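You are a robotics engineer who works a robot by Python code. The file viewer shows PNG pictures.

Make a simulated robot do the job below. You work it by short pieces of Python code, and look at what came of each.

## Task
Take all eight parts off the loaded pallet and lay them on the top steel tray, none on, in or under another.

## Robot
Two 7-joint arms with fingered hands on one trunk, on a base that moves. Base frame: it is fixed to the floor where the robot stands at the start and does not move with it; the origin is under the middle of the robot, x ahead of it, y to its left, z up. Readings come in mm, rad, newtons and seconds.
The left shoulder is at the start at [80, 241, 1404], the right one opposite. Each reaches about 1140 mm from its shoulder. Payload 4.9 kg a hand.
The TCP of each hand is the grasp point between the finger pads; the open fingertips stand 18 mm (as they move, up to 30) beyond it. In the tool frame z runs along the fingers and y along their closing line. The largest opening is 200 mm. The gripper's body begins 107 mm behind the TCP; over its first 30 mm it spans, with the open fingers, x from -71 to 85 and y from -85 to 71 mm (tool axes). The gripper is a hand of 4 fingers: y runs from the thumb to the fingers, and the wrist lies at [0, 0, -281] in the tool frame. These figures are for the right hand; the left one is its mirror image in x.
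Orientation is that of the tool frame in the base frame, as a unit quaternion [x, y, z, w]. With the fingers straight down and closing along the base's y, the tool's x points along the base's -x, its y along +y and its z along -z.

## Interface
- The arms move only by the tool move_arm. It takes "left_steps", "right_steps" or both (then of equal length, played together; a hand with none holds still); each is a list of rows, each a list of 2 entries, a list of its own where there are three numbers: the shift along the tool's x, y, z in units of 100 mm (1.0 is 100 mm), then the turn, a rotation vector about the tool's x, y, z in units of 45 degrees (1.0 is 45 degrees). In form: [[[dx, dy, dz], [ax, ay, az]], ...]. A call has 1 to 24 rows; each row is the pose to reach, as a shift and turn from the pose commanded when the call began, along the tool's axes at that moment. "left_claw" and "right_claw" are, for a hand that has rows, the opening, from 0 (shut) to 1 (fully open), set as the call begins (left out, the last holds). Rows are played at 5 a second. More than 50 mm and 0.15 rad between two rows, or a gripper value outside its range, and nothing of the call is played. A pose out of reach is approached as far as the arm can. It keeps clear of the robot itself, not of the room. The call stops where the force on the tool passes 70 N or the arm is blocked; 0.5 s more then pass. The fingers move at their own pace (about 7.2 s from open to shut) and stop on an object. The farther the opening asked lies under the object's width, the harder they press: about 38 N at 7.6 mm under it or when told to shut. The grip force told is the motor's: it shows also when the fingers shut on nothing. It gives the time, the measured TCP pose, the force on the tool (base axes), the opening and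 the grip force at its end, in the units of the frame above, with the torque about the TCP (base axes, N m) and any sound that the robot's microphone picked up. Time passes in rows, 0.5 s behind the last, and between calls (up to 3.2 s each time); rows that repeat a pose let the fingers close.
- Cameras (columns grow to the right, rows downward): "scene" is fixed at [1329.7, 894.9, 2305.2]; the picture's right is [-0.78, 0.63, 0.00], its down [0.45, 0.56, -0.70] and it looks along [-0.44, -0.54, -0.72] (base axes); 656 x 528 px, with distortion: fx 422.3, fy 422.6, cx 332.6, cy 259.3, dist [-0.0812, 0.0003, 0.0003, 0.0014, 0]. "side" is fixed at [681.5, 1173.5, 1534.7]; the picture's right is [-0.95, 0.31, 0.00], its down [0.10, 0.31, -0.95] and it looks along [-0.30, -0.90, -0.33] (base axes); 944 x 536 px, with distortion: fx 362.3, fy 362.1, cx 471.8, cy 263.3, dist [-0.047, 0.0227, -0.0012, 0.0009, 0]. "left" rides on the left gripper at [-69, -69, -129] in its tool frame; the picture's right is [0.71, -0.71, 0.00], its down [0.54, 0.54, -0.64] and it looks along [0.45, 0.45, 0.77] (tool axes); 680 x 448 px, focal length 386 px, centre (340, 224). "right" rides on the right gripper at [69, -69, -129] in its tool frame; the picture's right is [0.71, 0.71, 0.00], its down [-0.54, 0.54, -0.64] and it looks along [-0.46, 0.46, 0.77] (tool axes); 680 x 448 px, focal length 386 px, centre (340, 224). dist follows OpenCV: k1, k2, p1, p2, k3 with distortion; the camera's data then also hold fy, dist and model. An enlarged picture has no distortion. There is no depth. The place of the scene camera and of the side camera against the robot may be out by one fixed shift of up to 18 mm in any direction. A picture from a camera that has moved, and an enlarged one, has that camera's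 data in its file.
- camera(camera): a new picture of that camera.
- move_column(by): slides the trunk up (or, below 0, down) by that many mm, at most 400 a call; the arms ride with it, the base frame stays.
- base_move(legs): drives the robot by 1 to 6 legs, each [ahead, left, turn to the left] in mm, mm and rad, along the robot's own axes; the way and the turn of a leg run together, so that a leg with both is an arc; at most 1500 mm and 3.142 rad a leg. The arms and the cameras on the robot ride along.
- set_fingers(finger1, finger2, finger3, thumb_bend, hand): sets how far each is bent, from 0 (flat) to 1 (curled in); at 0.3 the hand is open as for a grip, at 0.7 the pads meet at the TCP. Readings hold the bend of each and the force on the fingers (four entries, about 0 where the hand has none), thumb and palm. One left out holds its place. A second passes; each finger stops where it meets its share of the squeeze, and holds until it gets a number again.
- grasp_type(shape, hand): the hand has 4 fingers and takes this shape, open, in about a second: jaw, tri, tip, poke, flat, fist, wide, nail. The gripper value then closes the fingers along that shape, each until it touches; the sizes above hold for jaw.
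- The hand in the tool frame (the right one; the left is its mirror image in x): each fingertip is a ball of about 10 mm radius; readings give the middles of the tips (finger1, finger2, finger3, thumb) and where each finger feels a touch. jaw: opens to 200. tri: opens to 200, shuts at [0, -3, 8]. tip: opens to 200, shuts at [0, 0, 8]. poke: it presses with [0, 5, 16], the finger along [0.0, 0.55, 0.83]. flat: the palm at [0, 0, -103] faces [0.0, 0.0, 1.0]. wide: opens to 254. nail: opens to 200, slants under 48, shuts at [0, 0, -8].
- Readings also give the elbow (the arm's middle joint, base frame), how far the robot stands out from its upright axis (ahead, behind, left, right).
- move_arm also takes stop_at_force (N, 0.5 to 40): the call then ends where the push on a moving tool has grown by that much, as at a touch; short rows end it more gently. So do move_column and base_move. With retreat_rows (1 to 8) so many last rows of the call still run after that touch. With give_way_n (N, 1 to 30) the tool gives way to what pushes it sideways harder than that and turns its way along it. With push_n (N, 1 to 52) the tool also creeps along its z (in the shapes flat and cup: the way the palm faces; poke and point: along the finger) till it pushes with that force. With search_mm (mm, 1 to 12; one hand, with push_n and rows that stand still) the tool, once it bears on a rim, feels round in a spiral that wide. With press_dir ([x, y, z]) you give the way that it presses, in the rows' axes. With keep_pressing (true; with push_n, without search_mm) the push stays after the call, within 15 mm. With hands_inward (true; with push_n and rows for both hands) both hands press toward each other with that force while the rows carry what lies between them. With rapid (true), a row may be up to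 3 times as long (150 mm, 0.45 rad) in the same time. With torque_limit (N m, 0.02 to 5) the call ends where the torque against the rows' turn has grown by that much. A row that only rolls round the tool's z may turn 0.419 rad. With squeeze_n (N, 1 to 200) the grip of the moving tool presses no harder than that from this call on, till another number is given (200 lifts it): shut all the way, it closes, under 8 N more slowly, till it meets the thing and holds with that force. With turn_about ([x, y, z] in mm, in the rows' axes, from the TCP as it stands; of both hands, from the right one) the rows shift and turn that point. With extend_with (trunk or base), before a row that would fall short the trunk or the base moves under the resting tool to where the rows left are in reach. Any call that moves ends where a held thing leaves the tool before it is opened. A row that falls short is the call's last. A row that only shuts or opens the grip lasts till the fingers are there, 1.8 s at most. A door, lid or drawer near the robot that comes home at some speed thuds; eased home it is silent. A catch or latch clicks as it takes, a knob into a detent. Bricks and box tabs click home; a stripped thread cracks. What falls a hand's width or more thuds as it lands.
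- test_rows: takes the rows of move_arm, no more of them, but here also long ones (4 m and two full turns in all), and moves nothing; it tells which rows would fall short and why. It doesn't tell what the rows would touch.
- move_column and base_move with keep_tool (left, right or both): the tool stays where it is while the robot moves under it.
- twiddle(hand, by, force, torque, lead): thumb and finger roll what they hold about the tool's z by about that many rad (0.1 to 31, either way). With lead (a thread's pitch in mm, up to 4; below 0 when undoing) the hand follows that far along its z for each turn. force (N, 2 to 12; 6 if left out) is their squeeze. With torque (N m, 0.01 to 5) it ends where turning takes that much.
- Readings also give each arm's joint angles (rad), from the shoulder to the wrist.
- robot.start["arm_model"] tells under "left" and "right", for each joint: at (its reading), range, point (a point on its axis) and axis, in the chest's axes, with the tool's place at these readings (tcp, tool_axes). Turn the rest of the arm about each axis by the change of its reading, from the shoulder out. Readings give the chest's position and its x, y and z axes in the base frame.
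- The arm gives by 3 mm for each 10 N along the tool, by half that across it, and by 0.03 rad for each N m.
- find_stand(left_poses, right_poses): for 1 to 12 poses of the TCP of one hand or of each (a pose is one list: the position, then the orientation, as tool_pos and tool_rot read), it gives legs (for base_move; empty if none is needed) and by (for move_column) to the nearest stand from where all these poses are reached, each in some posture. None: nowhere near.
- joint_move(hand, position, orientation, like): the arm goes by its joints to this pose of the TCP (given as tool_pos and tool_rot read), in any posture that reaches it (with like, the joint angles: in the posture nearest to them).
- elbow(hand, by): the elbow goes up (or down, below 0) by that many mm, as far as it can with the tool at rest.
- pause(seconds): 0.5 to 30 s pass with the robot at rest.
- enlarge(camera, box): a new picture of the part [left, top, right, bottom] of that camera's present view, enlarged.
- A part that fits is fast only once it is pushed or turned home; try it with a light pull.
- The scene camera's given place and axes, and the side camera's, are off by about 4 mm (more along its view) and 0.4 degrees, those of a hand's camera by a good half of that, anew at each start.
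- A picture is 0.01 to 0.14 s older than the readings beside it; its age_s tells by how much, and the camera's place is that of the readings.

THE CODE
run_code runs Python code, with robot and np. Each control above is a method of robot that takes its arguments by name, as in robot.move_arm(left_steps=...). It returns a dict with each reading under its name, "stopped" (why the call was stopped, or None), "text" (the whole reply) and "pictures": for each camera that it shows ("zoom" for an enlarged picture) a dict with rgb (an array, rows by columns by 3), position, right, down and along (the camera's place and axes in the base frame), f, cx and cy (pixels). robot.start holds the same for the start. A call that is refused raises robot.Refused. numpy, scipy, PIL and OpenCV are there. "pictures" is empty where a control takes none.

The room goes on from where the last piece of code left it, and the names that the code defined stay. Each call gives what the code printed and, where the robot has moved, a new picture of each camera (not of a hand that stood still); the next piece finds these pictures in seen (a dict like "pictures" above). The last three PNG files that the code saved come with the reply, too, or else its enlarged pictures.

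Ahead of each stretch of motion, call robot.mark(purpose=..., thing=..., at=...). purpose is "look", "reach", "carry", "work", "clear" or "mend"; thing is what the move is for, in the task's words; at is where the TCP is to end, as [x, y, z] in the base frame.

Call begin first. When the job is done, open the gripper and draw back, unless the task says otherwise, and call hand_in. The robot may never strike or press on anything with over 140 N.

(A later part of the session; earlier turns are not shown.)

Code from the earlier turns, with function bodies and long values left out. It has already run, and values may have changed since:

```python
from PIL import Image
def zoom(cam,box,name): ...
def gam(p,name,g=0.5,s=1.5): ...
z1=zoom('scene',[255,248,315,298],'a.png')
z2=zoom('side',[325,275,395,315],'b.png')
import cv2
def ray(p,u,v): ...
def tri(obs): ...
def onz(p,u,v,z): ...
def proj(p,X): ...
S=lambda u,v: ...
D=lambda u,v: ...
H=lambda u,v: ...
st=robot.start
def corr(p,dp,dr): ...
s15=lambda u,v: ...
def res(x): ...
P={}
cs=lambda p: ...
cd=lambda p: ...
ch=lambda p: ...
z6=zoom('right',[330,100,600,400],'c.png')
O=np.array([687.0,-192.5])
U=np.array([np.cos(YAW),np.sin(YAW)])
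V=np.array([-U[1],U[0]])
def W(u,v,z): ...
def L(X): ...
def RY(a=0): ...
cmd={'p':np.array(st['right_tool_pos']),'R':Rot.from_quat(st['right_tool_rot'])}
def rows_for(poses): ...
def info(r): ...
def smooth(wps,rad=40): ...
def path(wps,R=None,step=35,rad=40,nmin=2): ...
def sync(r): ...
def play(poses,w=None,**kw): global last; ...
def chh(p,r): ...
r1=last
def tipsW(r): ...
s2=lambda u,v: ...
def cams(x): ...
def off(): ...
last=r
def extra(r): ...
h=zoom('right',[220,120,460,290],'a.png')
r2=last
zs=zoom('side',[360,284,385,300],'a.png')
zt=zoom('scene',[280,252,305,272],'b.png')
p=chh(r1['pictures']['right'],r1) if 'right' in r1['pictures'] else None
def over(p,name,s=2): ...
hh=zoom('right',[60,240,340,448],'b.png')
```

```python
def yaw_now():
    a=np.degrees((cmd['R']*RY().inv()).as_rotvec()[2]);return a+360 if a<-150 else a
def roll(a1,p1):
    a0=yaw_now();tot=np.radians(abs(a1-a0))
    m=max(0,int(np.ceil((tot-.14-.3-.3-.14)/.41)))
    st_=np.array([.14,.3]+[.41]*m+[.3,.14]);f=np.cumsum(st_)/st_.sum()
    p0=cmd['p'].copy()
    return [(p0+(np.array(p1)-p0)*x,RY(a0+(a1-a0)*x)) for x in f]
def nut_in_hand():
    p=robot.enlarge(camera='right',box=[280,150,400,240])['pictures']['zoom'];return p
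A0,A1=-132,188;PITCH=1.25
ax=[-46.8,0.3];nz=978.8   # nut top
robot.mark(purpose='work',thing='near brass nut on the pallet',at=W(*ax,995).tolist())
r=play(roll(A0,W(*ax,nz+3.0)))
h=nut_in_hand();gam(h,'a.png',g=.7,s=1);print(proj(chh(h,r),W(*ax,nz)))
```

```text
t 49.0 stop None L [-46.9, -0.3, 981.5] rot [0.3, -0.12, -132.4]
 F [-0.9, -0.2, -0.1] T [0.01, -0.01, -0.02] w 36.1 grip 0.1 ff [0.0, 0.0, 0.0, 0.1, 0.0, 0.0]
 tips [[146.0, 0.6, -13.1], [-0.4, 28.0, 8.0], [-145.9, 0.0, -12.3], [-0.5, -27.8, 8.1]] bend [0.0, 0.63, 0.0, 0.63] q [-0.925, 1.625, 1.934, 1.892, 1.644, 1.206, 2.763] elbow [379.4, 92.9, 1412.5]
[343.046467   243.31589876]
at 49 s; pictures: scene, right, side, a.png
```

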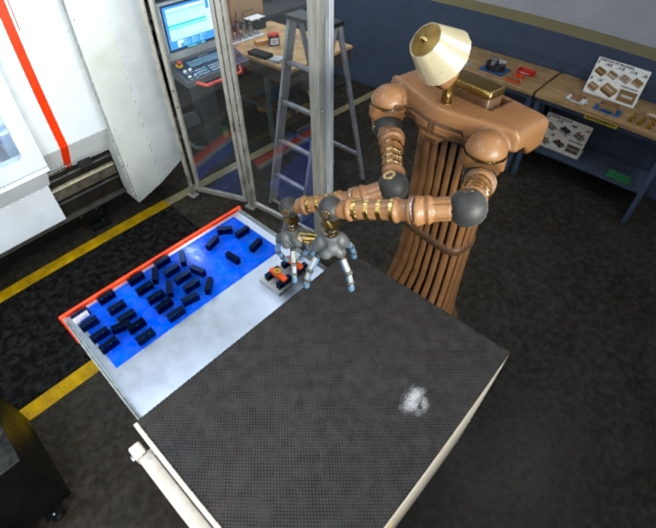

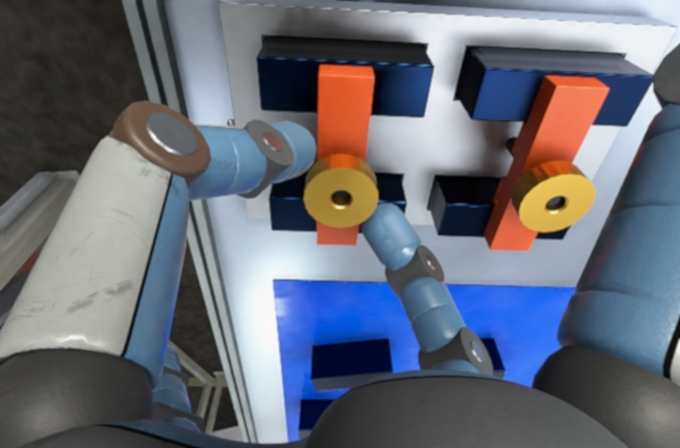

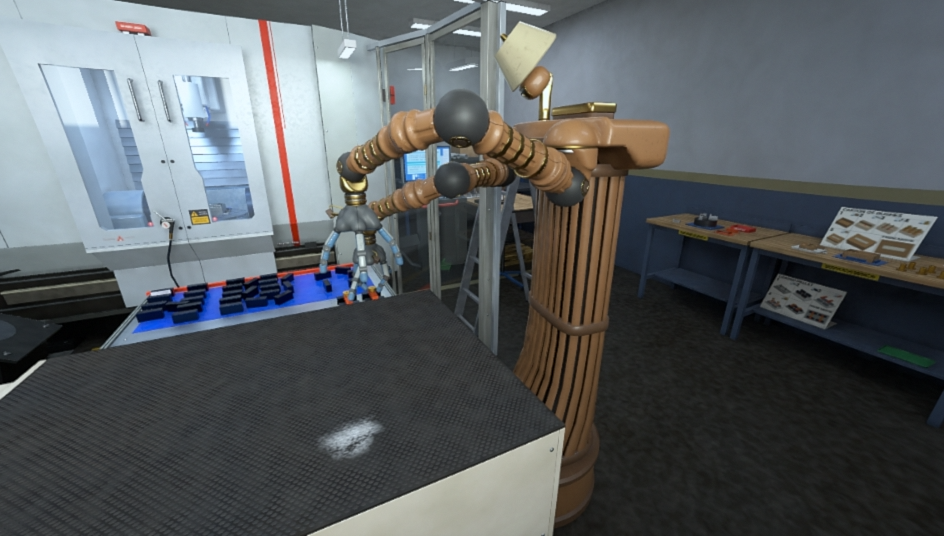

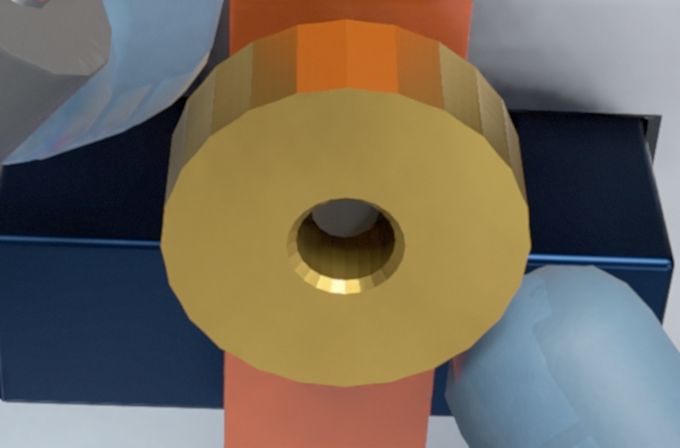

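```python
def still(n=1):return [(cmd['p'].copy(),cmd['R'])]*n
def turn(pull=1.2):
    global nz
    nz+=PITCH*(A1-yaw_now())/360
    return play(still(1)+roll(A1,W(*ax,nz+3.0+pull)),w=0,squeeze_n=8)
def back():
    return play(still(1)+roll(A0,W(*ax,nz+3.0)),w=39)
r=turn();extra(r)
h=nut_in_hand();gam(h,'a.png',g=.7,s=1);print(nz,proj(chh(h,r),W(*ax,nz)))
zt=zoom('scene',[280,252,305,272],'b.png');print(proj(cs(zt),np.r_[P['nutA'][:2],nz]))
```

```text
t 53.7 stop None L [-47.2, -1.3, 982.8] rot [0.17, 0.01, -172.02]
 F [-0.1, 1.0, -0.1] T [-0.03, -0.02, -0.03] w 28.3 grip 6.8 ff [0.3, 4.5, 0.0, 0.0, 5.1, 0.1]
 tips [[117.9, -0.5, 6.0], [1.1, 23.0, 7.8], [-116.2, -0.3, 6.4], [0.2, -23.2, 7.7]] bend [0.25, 0.65, 0.26, 0.64] q [-0.988, 1.388, 1.735, 1.89, 1.803, 1.473, -2.784] elbow [355.2, 101.6, 1313.4]
["right joints allow a turn about the tool's z of: [5.76, -0.349]"]
979.911111111111 [343.50383728 244.09786241]
[343.31981946 207.02943697]
at 54 s; pictures: scene, right, side, a.png, b.png
```

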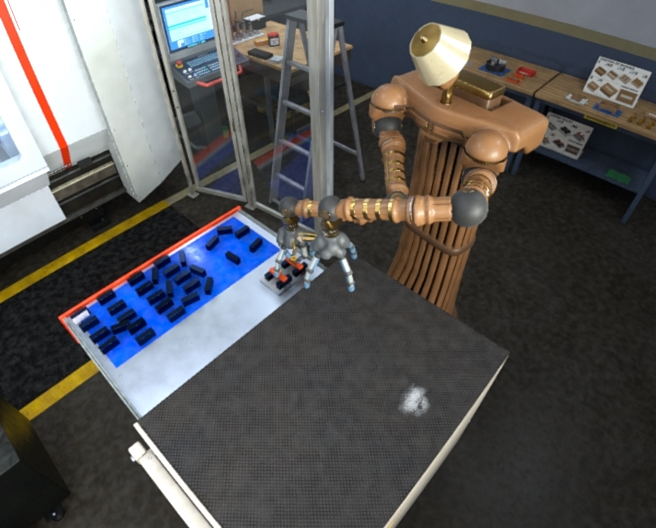

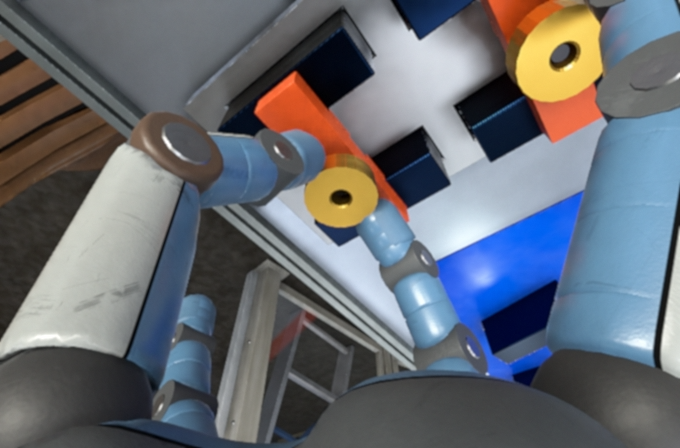

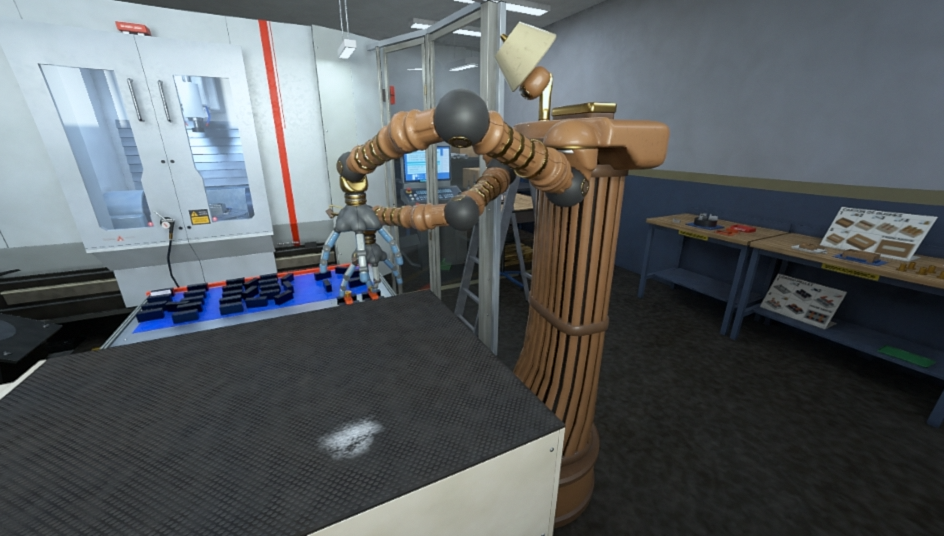

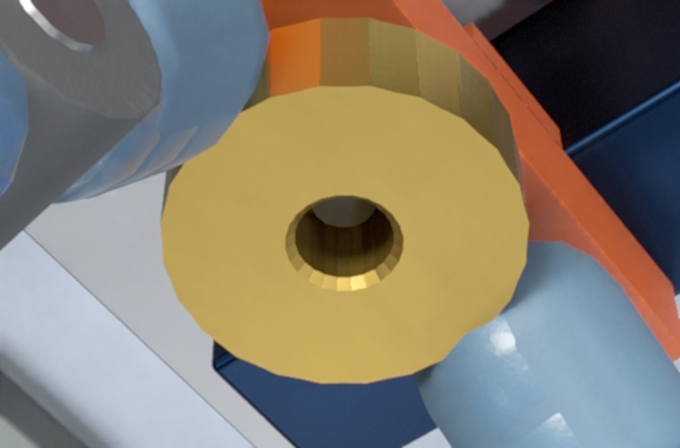

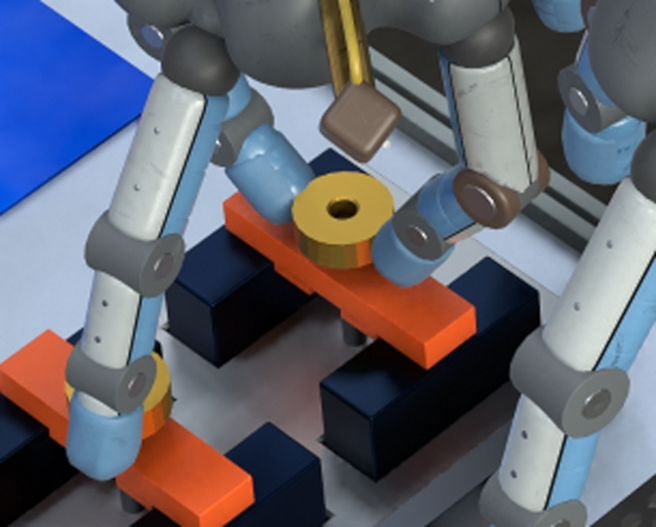

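```python
c=robot.camera(camera='right');print(c['text']);print(c.keys())
zs=zoom('side',[335,280,385,305],'a.png')
zt=zoom('scene',[265,255,305,290],'b.png')
t=robot.test_rows(right_steps=[[[0,0,0],[0,0,0]]]);print(t['text'])
```

```text
taken
dict_keys(['stopped', 'text', 'taken', 'pictures'])
every row is in reach
right fingertips at the last pose, as now bent (base frame): [[752.0, -167.0, 978.0], [647.0, -222.0, 976.0], [528.0, -232.0, 977.0], [633.0, -177.0, 976.0]]
at 54 s; pictures: scene, side, a.png, b.png
```

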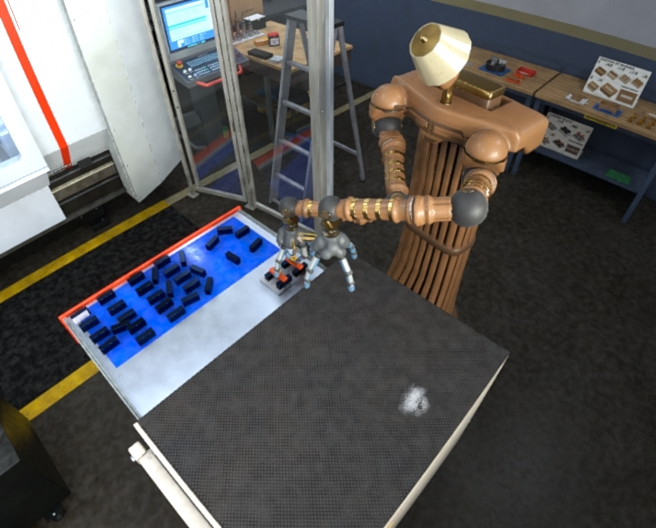

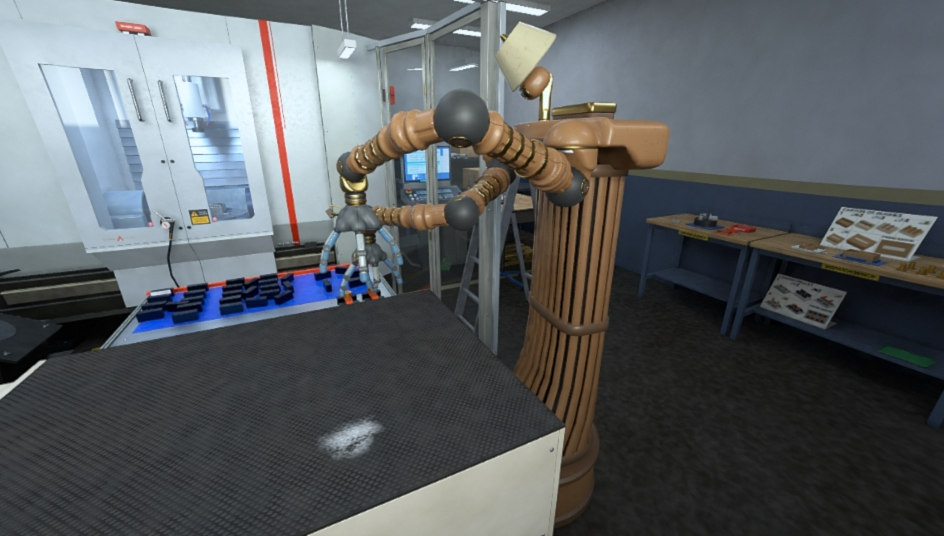

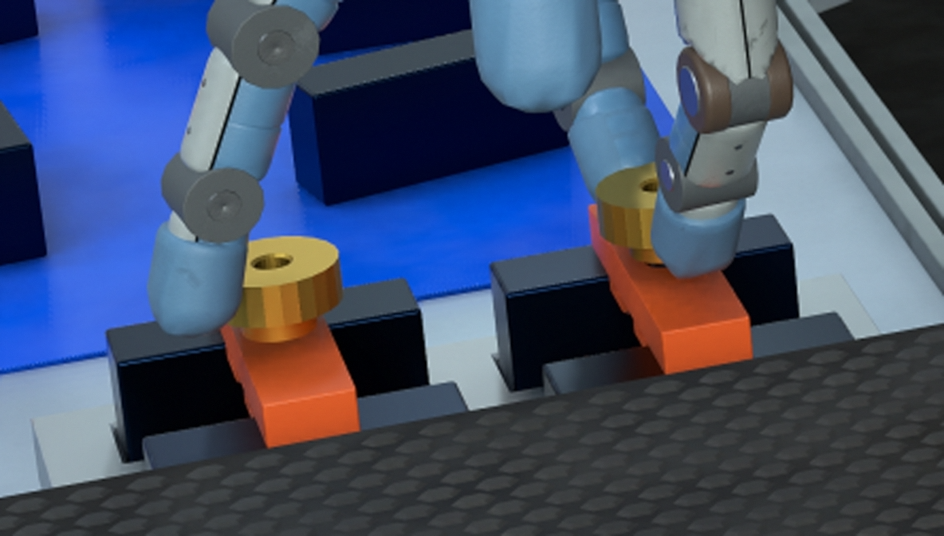

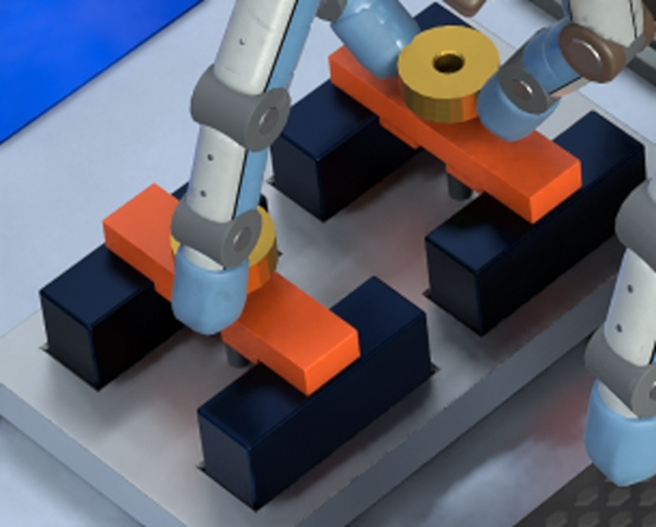

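```python
r=play(still(1),w=39)
if max(r['right_bend'][0],r['right_bend'][2])<.08:
    r=play(roll(A0,W(*ax,nz+3.0)))
```

```text
t 54.9 stop None L [-47.6, -1.0, 983.3] rot [0.0, 0.0, -172.02]
 F [1.1, 0.1, -0.2] T [0.0, 0.01, 0.01] w 37.6 grip 0.2 ff [0.3, 0.1, 0.1, 0.0, 0.1, 0.1]
 tips [[117.5, -0.3, 5.3], [1.8, 28.4, 7.5], [-116.2, -0.3, 6.4], [-0.2, -27.6, 7.2]] bend [0.25, 0.62, 0.26, 0.62] q [-0.99, 1.388, 1.735, 1.89, 1.801, 1.475, -2.782] elbow [355.2, 101.6, 1313.4]
at 55 s; pictures: scene, right, side
```

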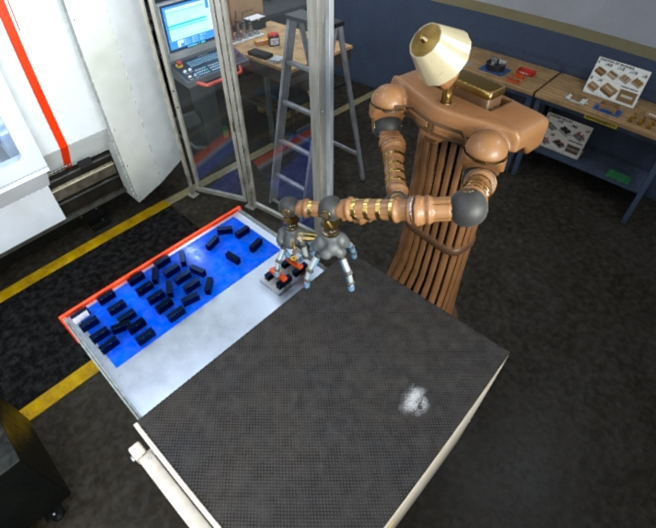

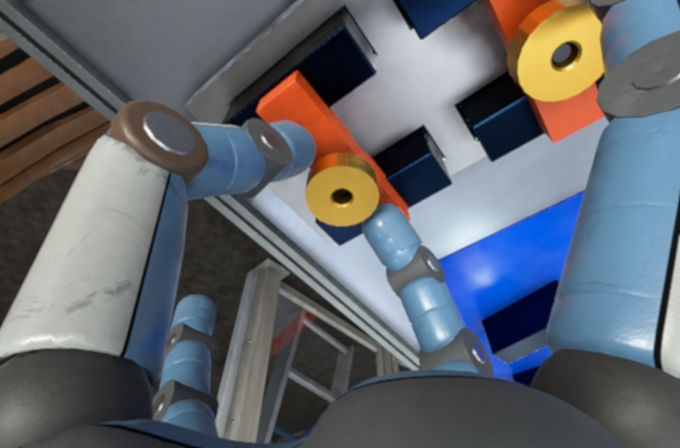

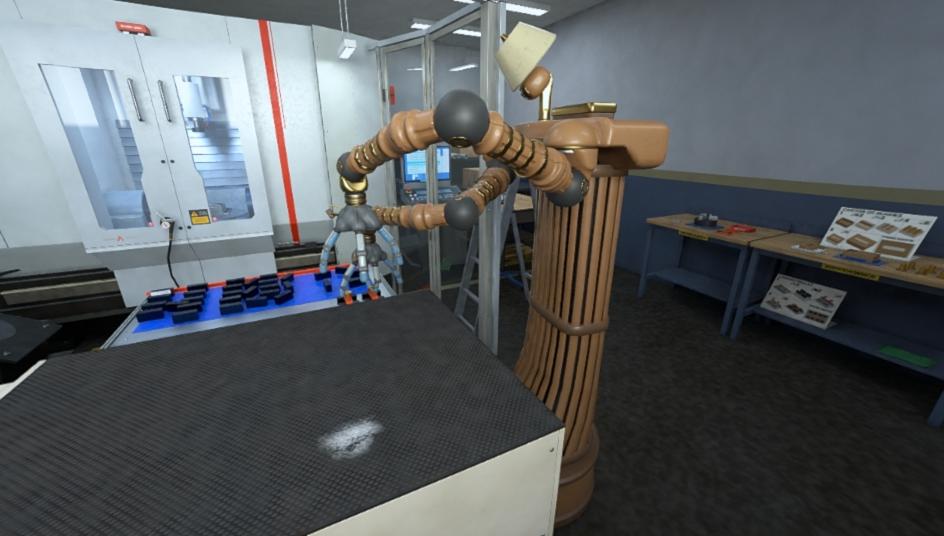

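```python
r=robot.set_fingers(finger1=0,finger3=0,hand='right');info(r);extra(r)
if max(r['right_bend'][0],r['right_bend'][2])<.08:
    r=play(roll(A0,W(*ax,nz+3.0)))
    r=play(still(1),w=26)
```

```text
t 56.1 stop None L [-47.9, 0.6, 983.8] rot [0.0, 0.0, -172.02]
 F [0.3, -0.7, -0.5] T [-0.01, -0.01, -0.02] w 119.2 grip 0.1 ff [0.0, 0.0, 0.0, 0.0, 0.0, 0.0]
 tips [[131.0, -0.2, -2.7], [1.8, 28.4, 7.5], [-125.9, -0.3, -0.3], [-0.2, -27.6, 7.2]] bend [0.16, 0.62, 0.2, 0.62] q [-0.99, 1.388, 1.735, 1.89, 1.801, 1.475, -2.782] elbow [355.2, 101.6, 1313.4]
[]
at 56 s; pictures: scene, right, side
```

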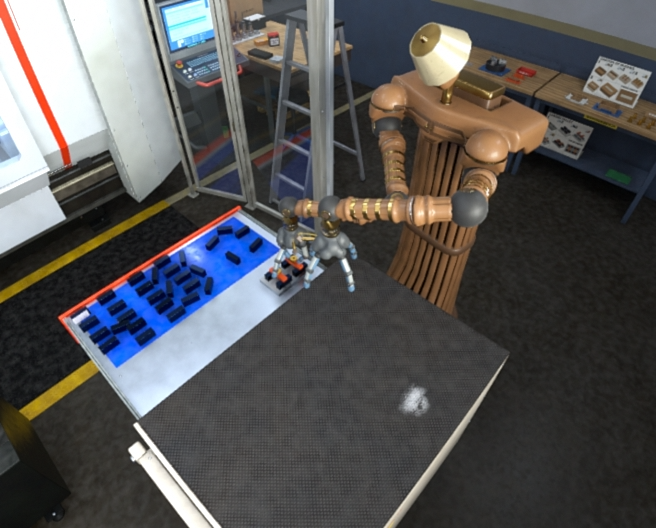

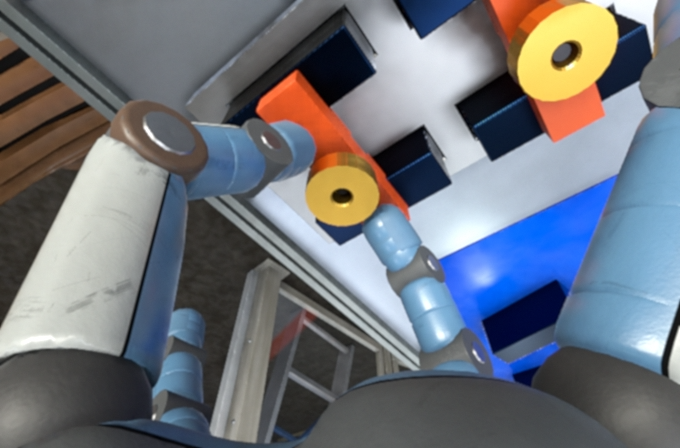

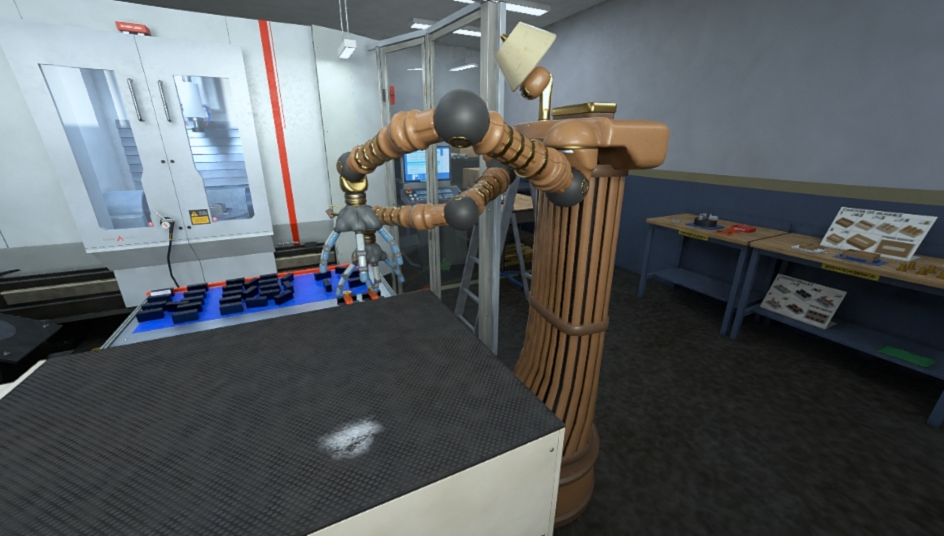

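```python
r=play(roll(A0,W(*ax,nz+3.0)),w=39,squeeze_n=200)
def turn(pull=1.5,w=28):
    global nz
    nz+=PITCH*(A1-yaw_now())/360
    return play(still(1)+roll(A1,W(*ax,nz+3.0+pull)),w=w)
if max(r['right_bend'][0],r['right_bend'][2])<.08:
    r=turn()
    h=nut_in_hand();gam(h,'a.png',g=.7,s=1);print(nz,proj(chh(h,r),W(*ax,nz)))
    zt=zoom('scene',[280,252,305,272],'b.png');print(proj(cs(zt),np.r_[P['nutA'][:2],nz]))
```

```text
t 60.0 stop None L [-47.8, -0.2, 982.8] rot [0.0, 0.0, -132.04]
 F [-0.1, -0.2, 0.1] T [0.0, 0.03, -0.02] w 38.5 grip 0.1 ff [0.1, 0.0, 0.0, 0.1, 0.0, 0.1]
 tips [[146.2, -0.6, -13.7], [1.8, 28.4, 7.5], [-145.8, 0.3, -13.0], [-0.4, -29.0, 8.5]] bend [0.0, 0.62, 0.0, 0.62] q [-0.92, 1.632, 1.936, 1.887, 1.63, 1.206, 2.765] elbow [382.3, 92.0, 1416.3]
t 64.5 stop None L [-46.7, 0.8, 985.8] rot [0.54, -0.31, -172.02]
 F [-1.1, -2.0, -0.8] T [-0.04, -0.01, -0.03] w 29.5 grip 7.6 ff [0.3, 5.8, 0.1, 0.1, 4.2, 0.1]
 tips [[116.6, 0.6, 6.7], [0.4, 23.5, 8.0], [-127.0, 0.1, 2.3], [-0.4, -23.4, 7.6]] bend [0.26, 0.65, 0.17, 0.64] q [-0.99, 1.393, 1.737, 1.894, 1.801, 1.466, -2.786] elbow [352.6, 104.3, 1317.5]
981.0222222222221 [344.06202056 240.83168118]
[343.09072192 204.55552421]
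at 65 s; pictures: scene, right, side, a.png, b.png
```

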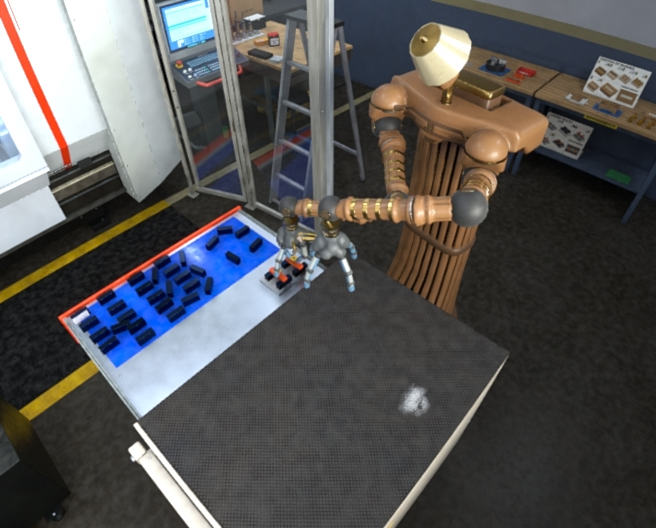

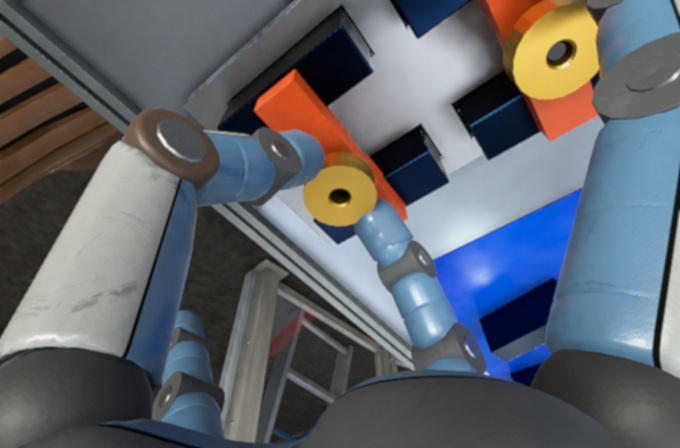

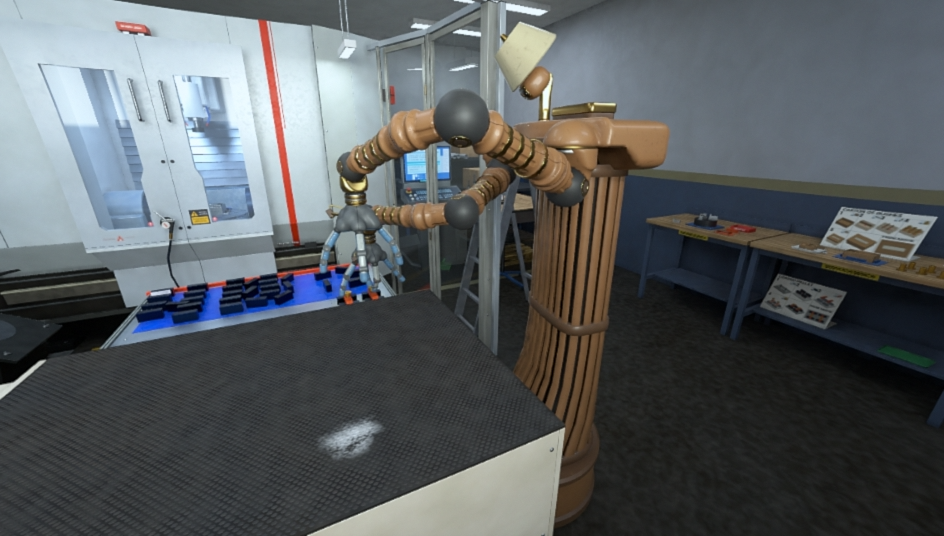

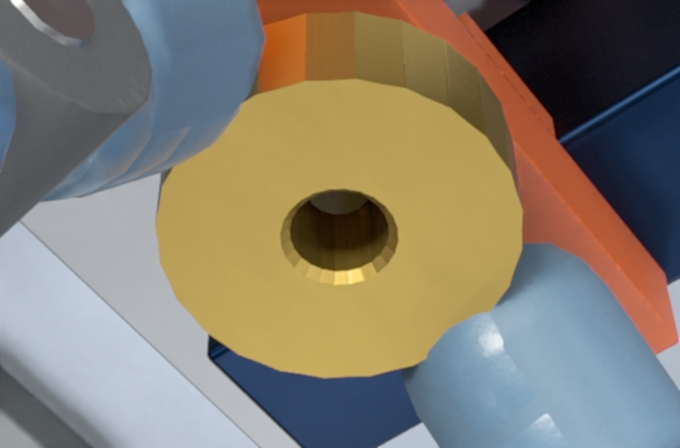

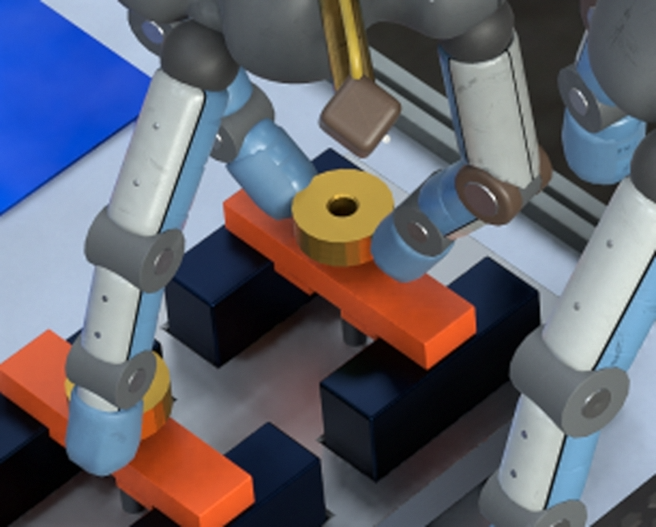

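```python
r=play(still(1),w=39)
if max(r['right_bend'][0],r['right_bend'][2])<.18:
    r=play(roll(A0,W(*ax,nz+2.5)))
    r=turn(w=24.5,pull=1.0)
    h=nut_in_hand();gam(h,'a.png',g=.7,s=1);print(nz,proj(chh(h,r),W(*ax,nz)))
    zt=zoom('scene',[280,252,305,272],'b.png');print(proj(cs(zt),np.r_[P['nutA'][:2],nz]))
```

```text
t 66.0 stop None L [-46.5, -0.7, 984.8] rot [0.36, -0.15, -172.25]
 F [-0.1, 0.0, 0.2] T [-0.02, -0.01, 0.01] w 37.3 grip 0.1 ff [0.0, 0.1, 0.1, 0.0, 0.0, 0.0]
 tips [[139.6, 0.5, -9.0], [0.3, 29.7, 7.7], [-135.7, 0.2, -4.2], [0.0, -27.5, 7.6]] bend [0.0, 0.62, 0.11, 0.63] q [-0.99, 1.395, 1.737, 1.894, 1.799, 1.468, -2.784] elbow [353.7, 105.2, 1316.8]
t 70.0 stop None L [-47.9, 0.2, 983.4] rot [-0.12, -0.3, -132.04]
 F [0.1, -0.2, -0.4] T [-0.01, -0.01, -0.02] w 39.2 grip 0.1 ff [0.0, 0.1, 0.0, 0.0, 0.0, 0.0]
 tips [[146.4, -0.3, -13.8], [0.3, 29.7, 7.7], [-142.9, 0.0, -11.2], [-0.1, -28.6, 8.1]] bend [0.0, 0.62, 0.0, 0.62] q [-0.927, 1.627, 1.932, 1.89, 1.635, 1.206, 2.765] elbow [381.1, 95.0, 1414.1]
t 75.1 stop None L [-47.7, 0.2, 986.5] rot [-0.36, 0.15, -172.14]
 F [0.0, 1.1, -0.8] T [0.02, 0.0, 0.06] w 30.8 grip 31.9 ff [0.4, 27.7, 0.1, 0.0, 27.8, 0.0]
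 tips [[115.9, -0.7, 6.0], [0.2, 22.1, 7.3], [-123.2, 0.2, 3.3], [0.7, -22.6, 6.9]] bend [0.26, 0.66, 0.19, 0.64] q [-0.984, 1.4, 1.744, 1.888, 1.792, 1.463, -2.784] elbow [355.7, 101.1, 1322.3]
982.1333333333332 [350.10057138 225.63883252]
[342.86142448 202.07945284]
at 75 s; pictures: scene, side, a.png, b.png
```

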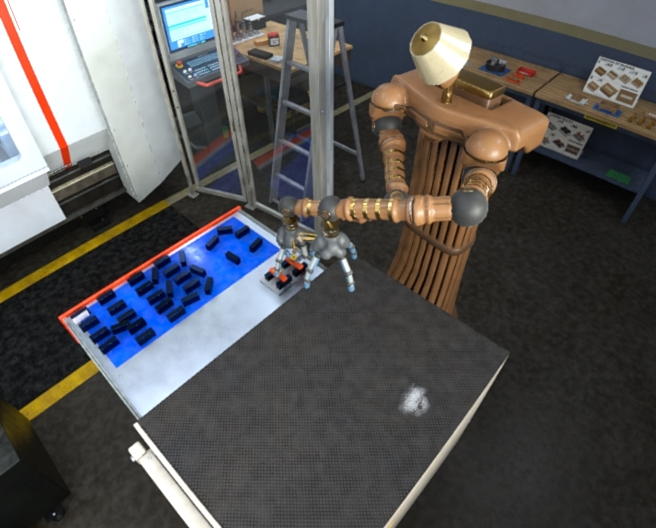

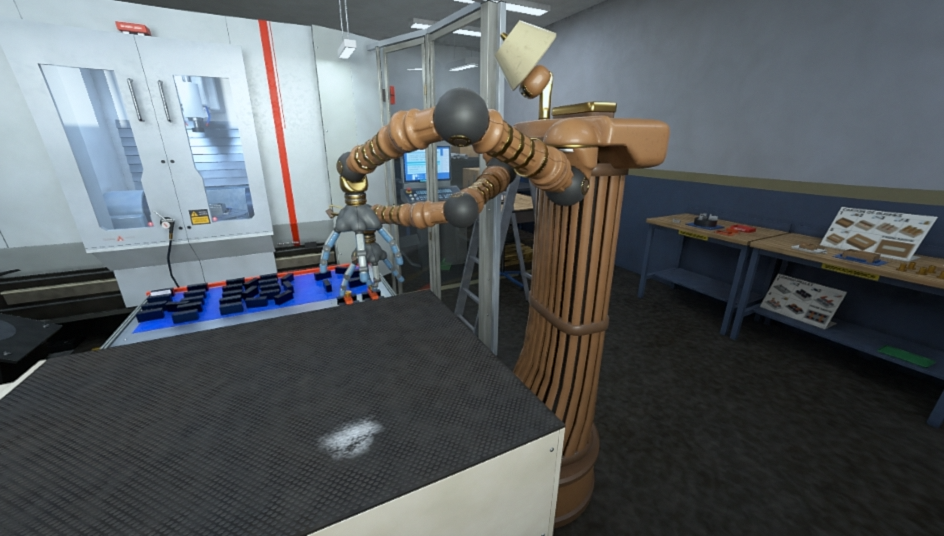

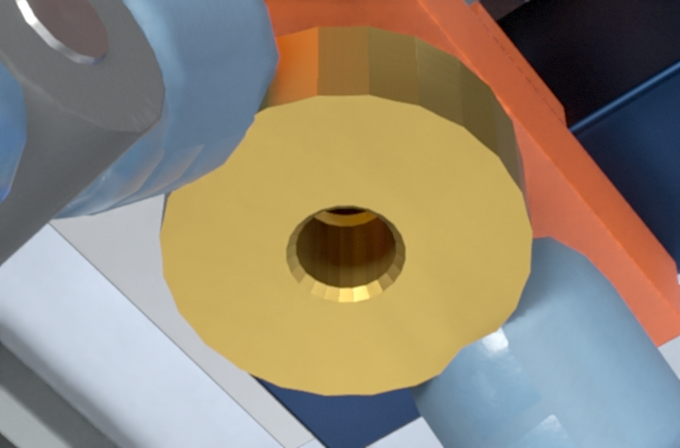

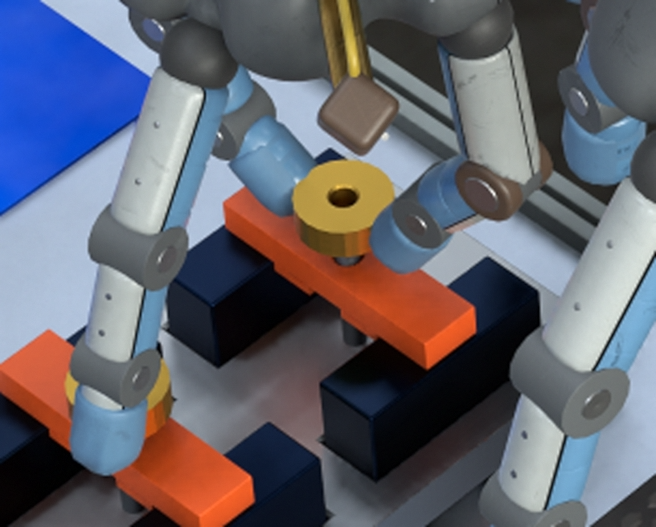

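```python
zs=zoom('side',[360,284,385,300],'a.png')
def ortho(p,zz,u0=-220,u1=520,v0=-330,v1=200,s=1.6):
    uu,vv=np.meshgrid(np.arange(u0,u1,1/s),np.arange(v1,v0,-1/s))
    X=np.stack([O[0]+uu*U[0]+vv*V[0],O[1]+uu*U[1]+vv*V[1],np.full_like(uu,zz)],-1).reshape(-1,3)
    q=proj(p,X).reshape(uu.shape+(2,)).astype(np.float32)
    im=cv2.remap(((p['rgb']/255.)**.7*255).astype(np.uint8),q[...,0],q[...,1],cv2.INTER_LINEAR)
    for u in range(-200,u1,100):
        cv2.line(im,(int((u-u0)*s),0),(int((u-u0)*s),im.shape[0]),(0,200,0),1);cv2.putText(im,str(u),(int((u-u0)*s)+2,14),0,.5,(255,255,0))
    for v in range(-300,v1,100):
        cv2.line(im,(0,int((v1-v)*s)),(im.shape[1],int((v1-v)*s)),(0,200,0),1);cv2.putText(im,str(v),(2,int((v1-v)*s)-2),0,.5,(255,255,0))
    return im
zo=zoom('scene',[150,215,340,365],'b.png')
Image.fromarray(ortho(cs(zo),902)).save('b.png')
Image.fromarray(ortho(ch(st['pictures']['right']),902)).save('c.png')
```

```text
at 75 s; pictures: a.png, b.png, c.png
```

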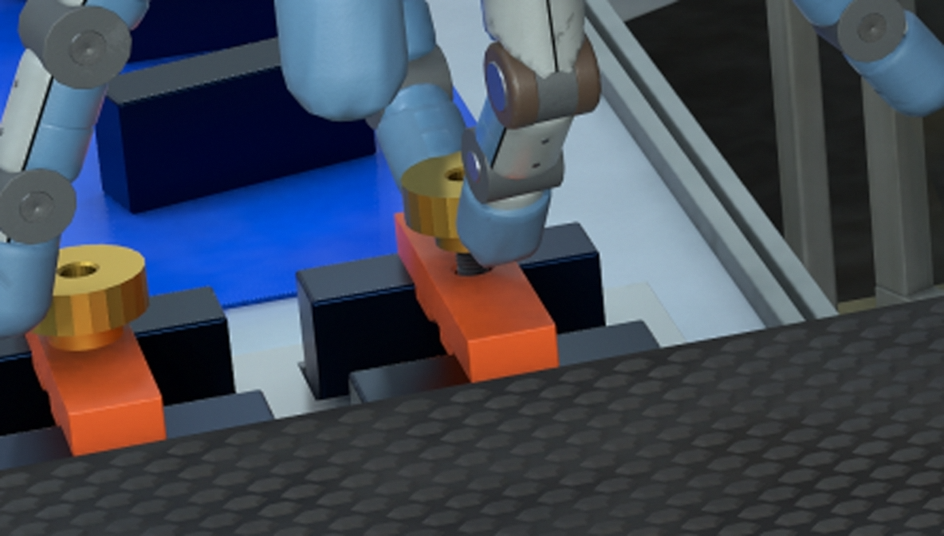

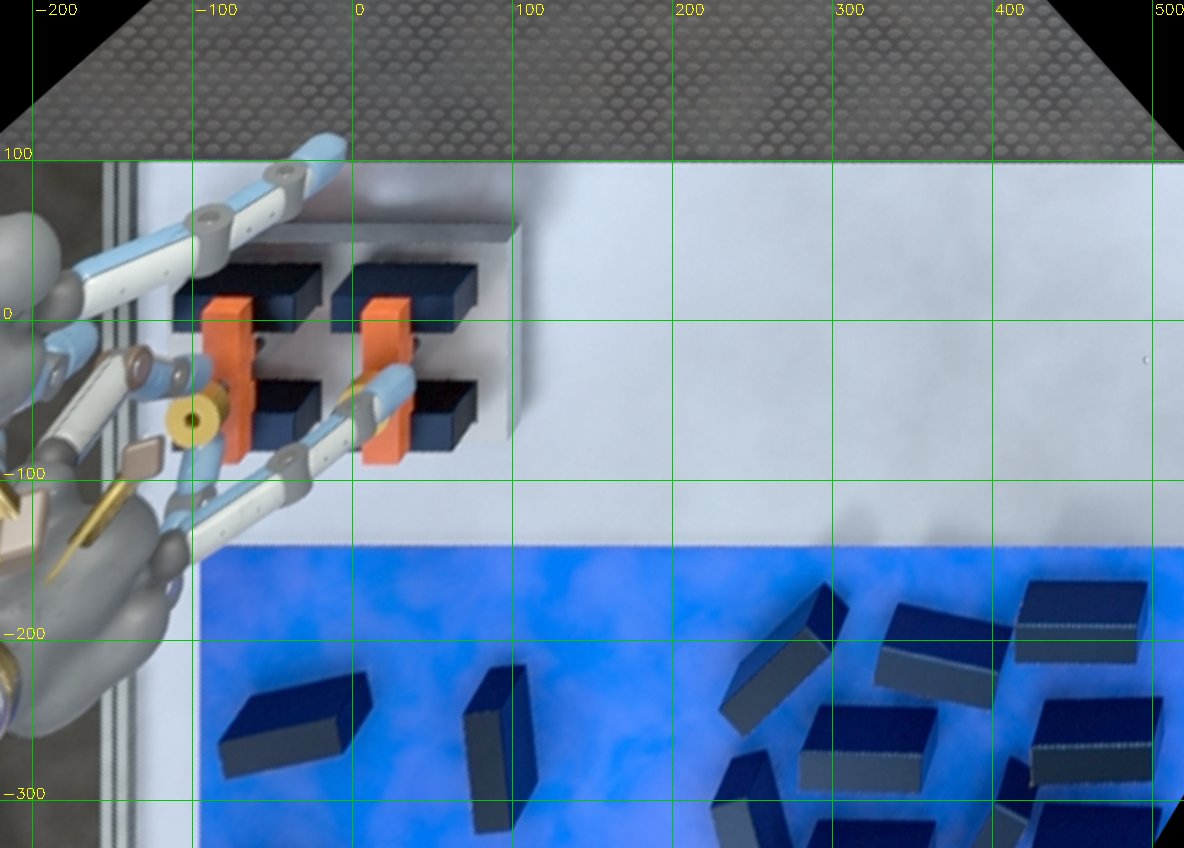

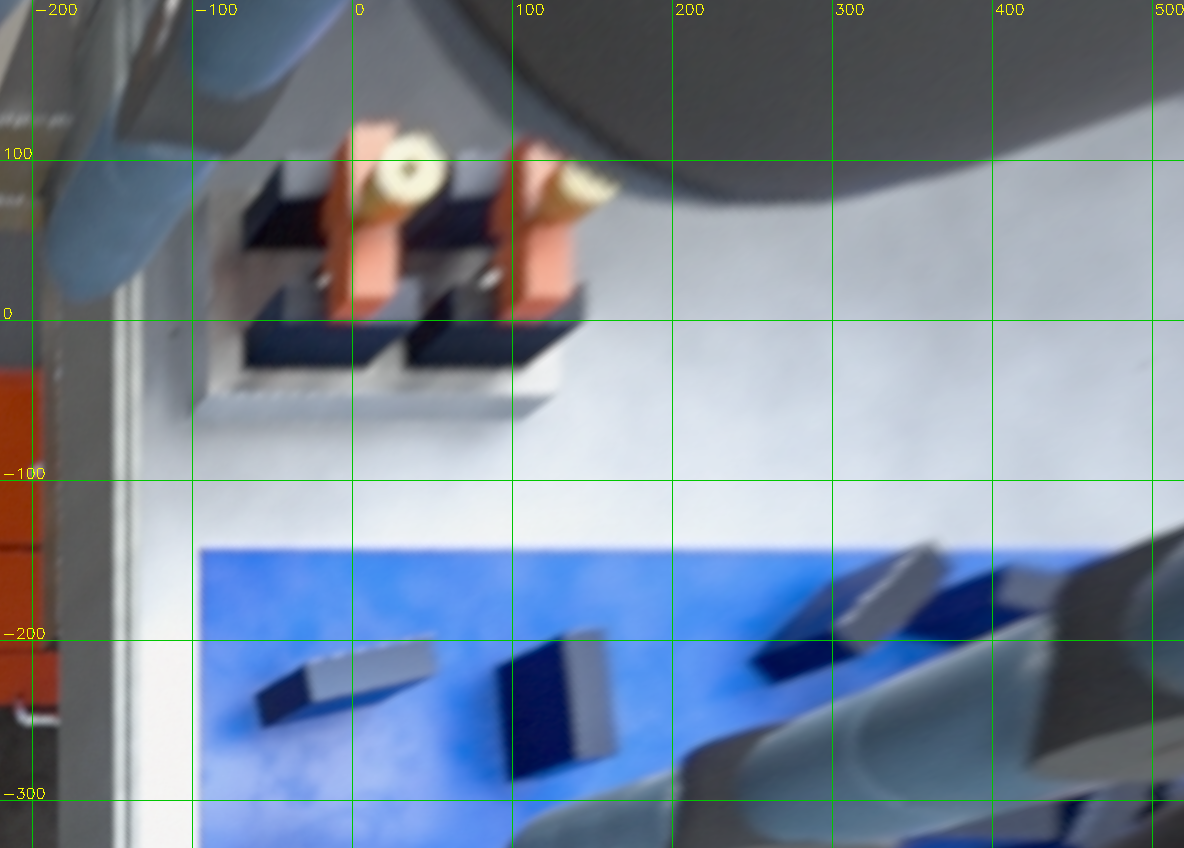

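```python
def rect(u,v,a,x0,x1,y0,y1):
    c,s=np.cos(np.radians(a)),np.sin(np.radians(a));cx,cy=(x0+x1)/2,(y0+y1)/2
    return [u+c*cx-s*cy,v+s*cx+c*cy,c,s,(x1-x0)/2,(y1-y0)/2]
def sep(A,B):
    A=np.array(A)[:,None,:];B=np.array(B)[None,:,:]
    dx,dy=B[...,0]-A[...,0],B[...,1]-A[...,1]
    c=abs(A[...,2]*B[...,2]+A[...,3]*B[...,3]);s=abs(A[...,2]*B[...,3]-A[...,3]*B[...,2])
    o=[abs(dx*A[...,2]+dy*A[...,3])-A[...,4]-B[...,4]*c-B[...,5]*s,abs(-dx*A[...,3]+dy*A[...,2])-A[...,5]-B[...,4]*s-B[...,5]*c,
       abs(dx*B[...,2]+dy*B[...,3])-B[...,4]-A[...,4]*c-A[...,5]*s,abs(-dx*B[...,3]+dy*B[...,2])-B[...,5]-A[...,4]*s-A[...,5]*c]
    return np.max(o,0)
SZ={'n':(16.3,16.3),'s':(45.5,11),'b':(37,11.5)}
FIX=[rect(0,0,0,-105,105,-62,62),rect(-25,-240,13,-37,37,-12,12),rect(102,-253,95,-37,37,-12,12),rect(277,-197,47,-37,37,-12,12),rect(372,-195,-10,-37,37,-12,12),rect(460,-174,0,-37,37,-12,12)]
RAIL=rect(-142,0,0,-10,10,-500,200)
def score(kinds,X,umax):
    body=[];pin=[];idl=[];m=[]
    for k,(u,v,a) in zip(kinds,X):
        hx,hy=SZ[k];c,s=abs(np.cos(np.radians(a))),abs(np.sin(np.radians(a)))
        body.append(rect(u,v,a,-hx,hx,-hy,hy));pin.append(rect(u,v,a,-14,14,-hy-33,hy+33))
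        idl+=[rect(u,v,a,100,157,-14,14),rect(u,v,a,-157,-100,-14,14)]
        m+=[v-hx*s-hy*c+141,161-(v+85*c+14*s),161-(v+135*s+14*c),20+umax-u,u-hx*c-hy*s+132]
    n=len(kinds);lo=np.tril(np.ones((n,n),bool),-1)
    m=np.r_[m,sep(body+pin+idl,FIX).ravel(),sep(body,body)[lo],sep(pin,body)[lo],sep(idl,body)[np.repeat(lo,2,0)],sep(idl,[RAIL]).ravel()[np.repeat([k!='b' for k in kinds],2)]]
    return (np.maximum(0,20-m)**2).sum(),m.min()
import time
rng=np.random.default_rng(0)
def search(kinds,umax,T=25):
    best=None;t0=time.time()
    while time.time()-t0<T:
        X=np.c_[rng.uniform(0,umax,8),rng.uniform(-110,60,8),rng.choice([0,90],8)].astype(float);s=score(kinds,X,umax)
        for it in range(6000):
            Y=X.copy();i=rng.integers(8);q=rng.random()
            if q<.3:Y[i]=[rng.uniform(-90,umax),rng.uniform(-115,70),rng.choice([0,90,30,60,-30,-60,45,-45]) if kinds[i]=='n' else rng.choice([0,90])]
            else:Y[i,:2]+=rng.normal(0,6,2)
            s2_=score(kinds,Y,umax)
            if s2_[0]<s[0]-300*(1-it/6000)**3*np.log(rng.random()):X,s=Y,s2_
        if best is None or s[0]<best[0][0]:best=(s,X.round(0))
    return best
for kinds,umax in [('nnssbbbb',215),('nnssbbbb',315)]:
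    b=search(kinds,umax);print(kinds,umax,b[0],b[1].tolist())
```

```text
nnssbbbb 215 (np.float64(3401.9886352089816), np.float64(-4.234225570818211)) [[218.0, -44.0, 90.0], [226.0, 7.0, 90.0], [177.0, 73.0, 0.0], [226.0, -119.0, 0.0], [152.0, -78.0, 0.0], [-4.0, -120.0, 0.0], [155.0, 0.0, 90.0], [-125.0, -91.0, 90.0]]
nnssbbbb 315 (np.float64(398.46502592068714), np.float64(11.35255670750854)) [[280.0, 63.0, 30.0], [317.0, -62.0, 0.0], [202.0, -77.0, 90.0], [162.0, 6.0, 90.0], [-21.0, -118.0, 0.0], [244.0, 2.0, 90.0], [319.0, 6.0, 90.0], [267.0, -108.0, 0.0]]
at 75 s; pictures: none, as the robot has not moved
```

```python
robot.mark(purpose='carry',thing='near brass nut',at=W(135,-110,922).tolist())
p0=cmd['p'].copy()
r=play([(p0+[0,0,d],cmd['R']) for d in (4,9,14)],stop_at_force=8)
if not r['stopped']:
    r=play(path([W(*ax,1028),W(135,-110,1020),W(135,-110,931)],RY(180),step=30,rad=[25,55]))
    extra(r)
    h=zoom('right',[220,120,460,290],'a.png');gam(h,'a.png',g=.7,s=1)
    zt=zoom('scene',[225,260,275,300],'b.png')
```

```text
t 76.1 stop None L [-49.0, -1.6, 1001.4] rot [-0.18, 0.16, -172.25]
 F [-0.5, -0.6, -0.1] T [0.01, 0.02, 0.02] w 30.9 grip 33.0 ff [0.1, 27.5, 0.1, 0.1, 27.5, 0.1]
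 tips [[115.9, -0.7, 6.0], [4.4, 21.7, 6.7], [-123.2, 0.2, 3.3], [0.7, -22.6, 6.9]] bend [0.26, 0.66, 0.19, 0.64] q [-0.986, 1.415, 1.726, 1.902, 1.772, 1.477, -2.791] elbow [358.2, 104.7, 1331.0]
t 79.3 stop None L [133.0, -110.7, 929.8] rot [0.36, 0.03, 179.8]
 F [-0.5, 0.0, -0.6] T [0.03, 0.01, -0.02] w 30.9 grip 32.3 ff [0.0, 28.6, 0.0, 0.1, 28.6, 0.0]
 tips [[115.9, -0.7, 6.0], [-0.6, 21.7, 6.3], [-123.2, 0.2, 3.3], [0.7, -22.6, 6.9]] bend [0.26, 0.66, 0.19, 0.64] q [-0.49, 1.351, 1.681, 1.114, 1.724, 1.375, -2.365] elbow [483.2, -70.0, 1302.7]
["right joints allow a turn about the tool's z of: [5.236, -0.698]"]
at 79 s; pictures: scene, right, side, a.png, b.png
```

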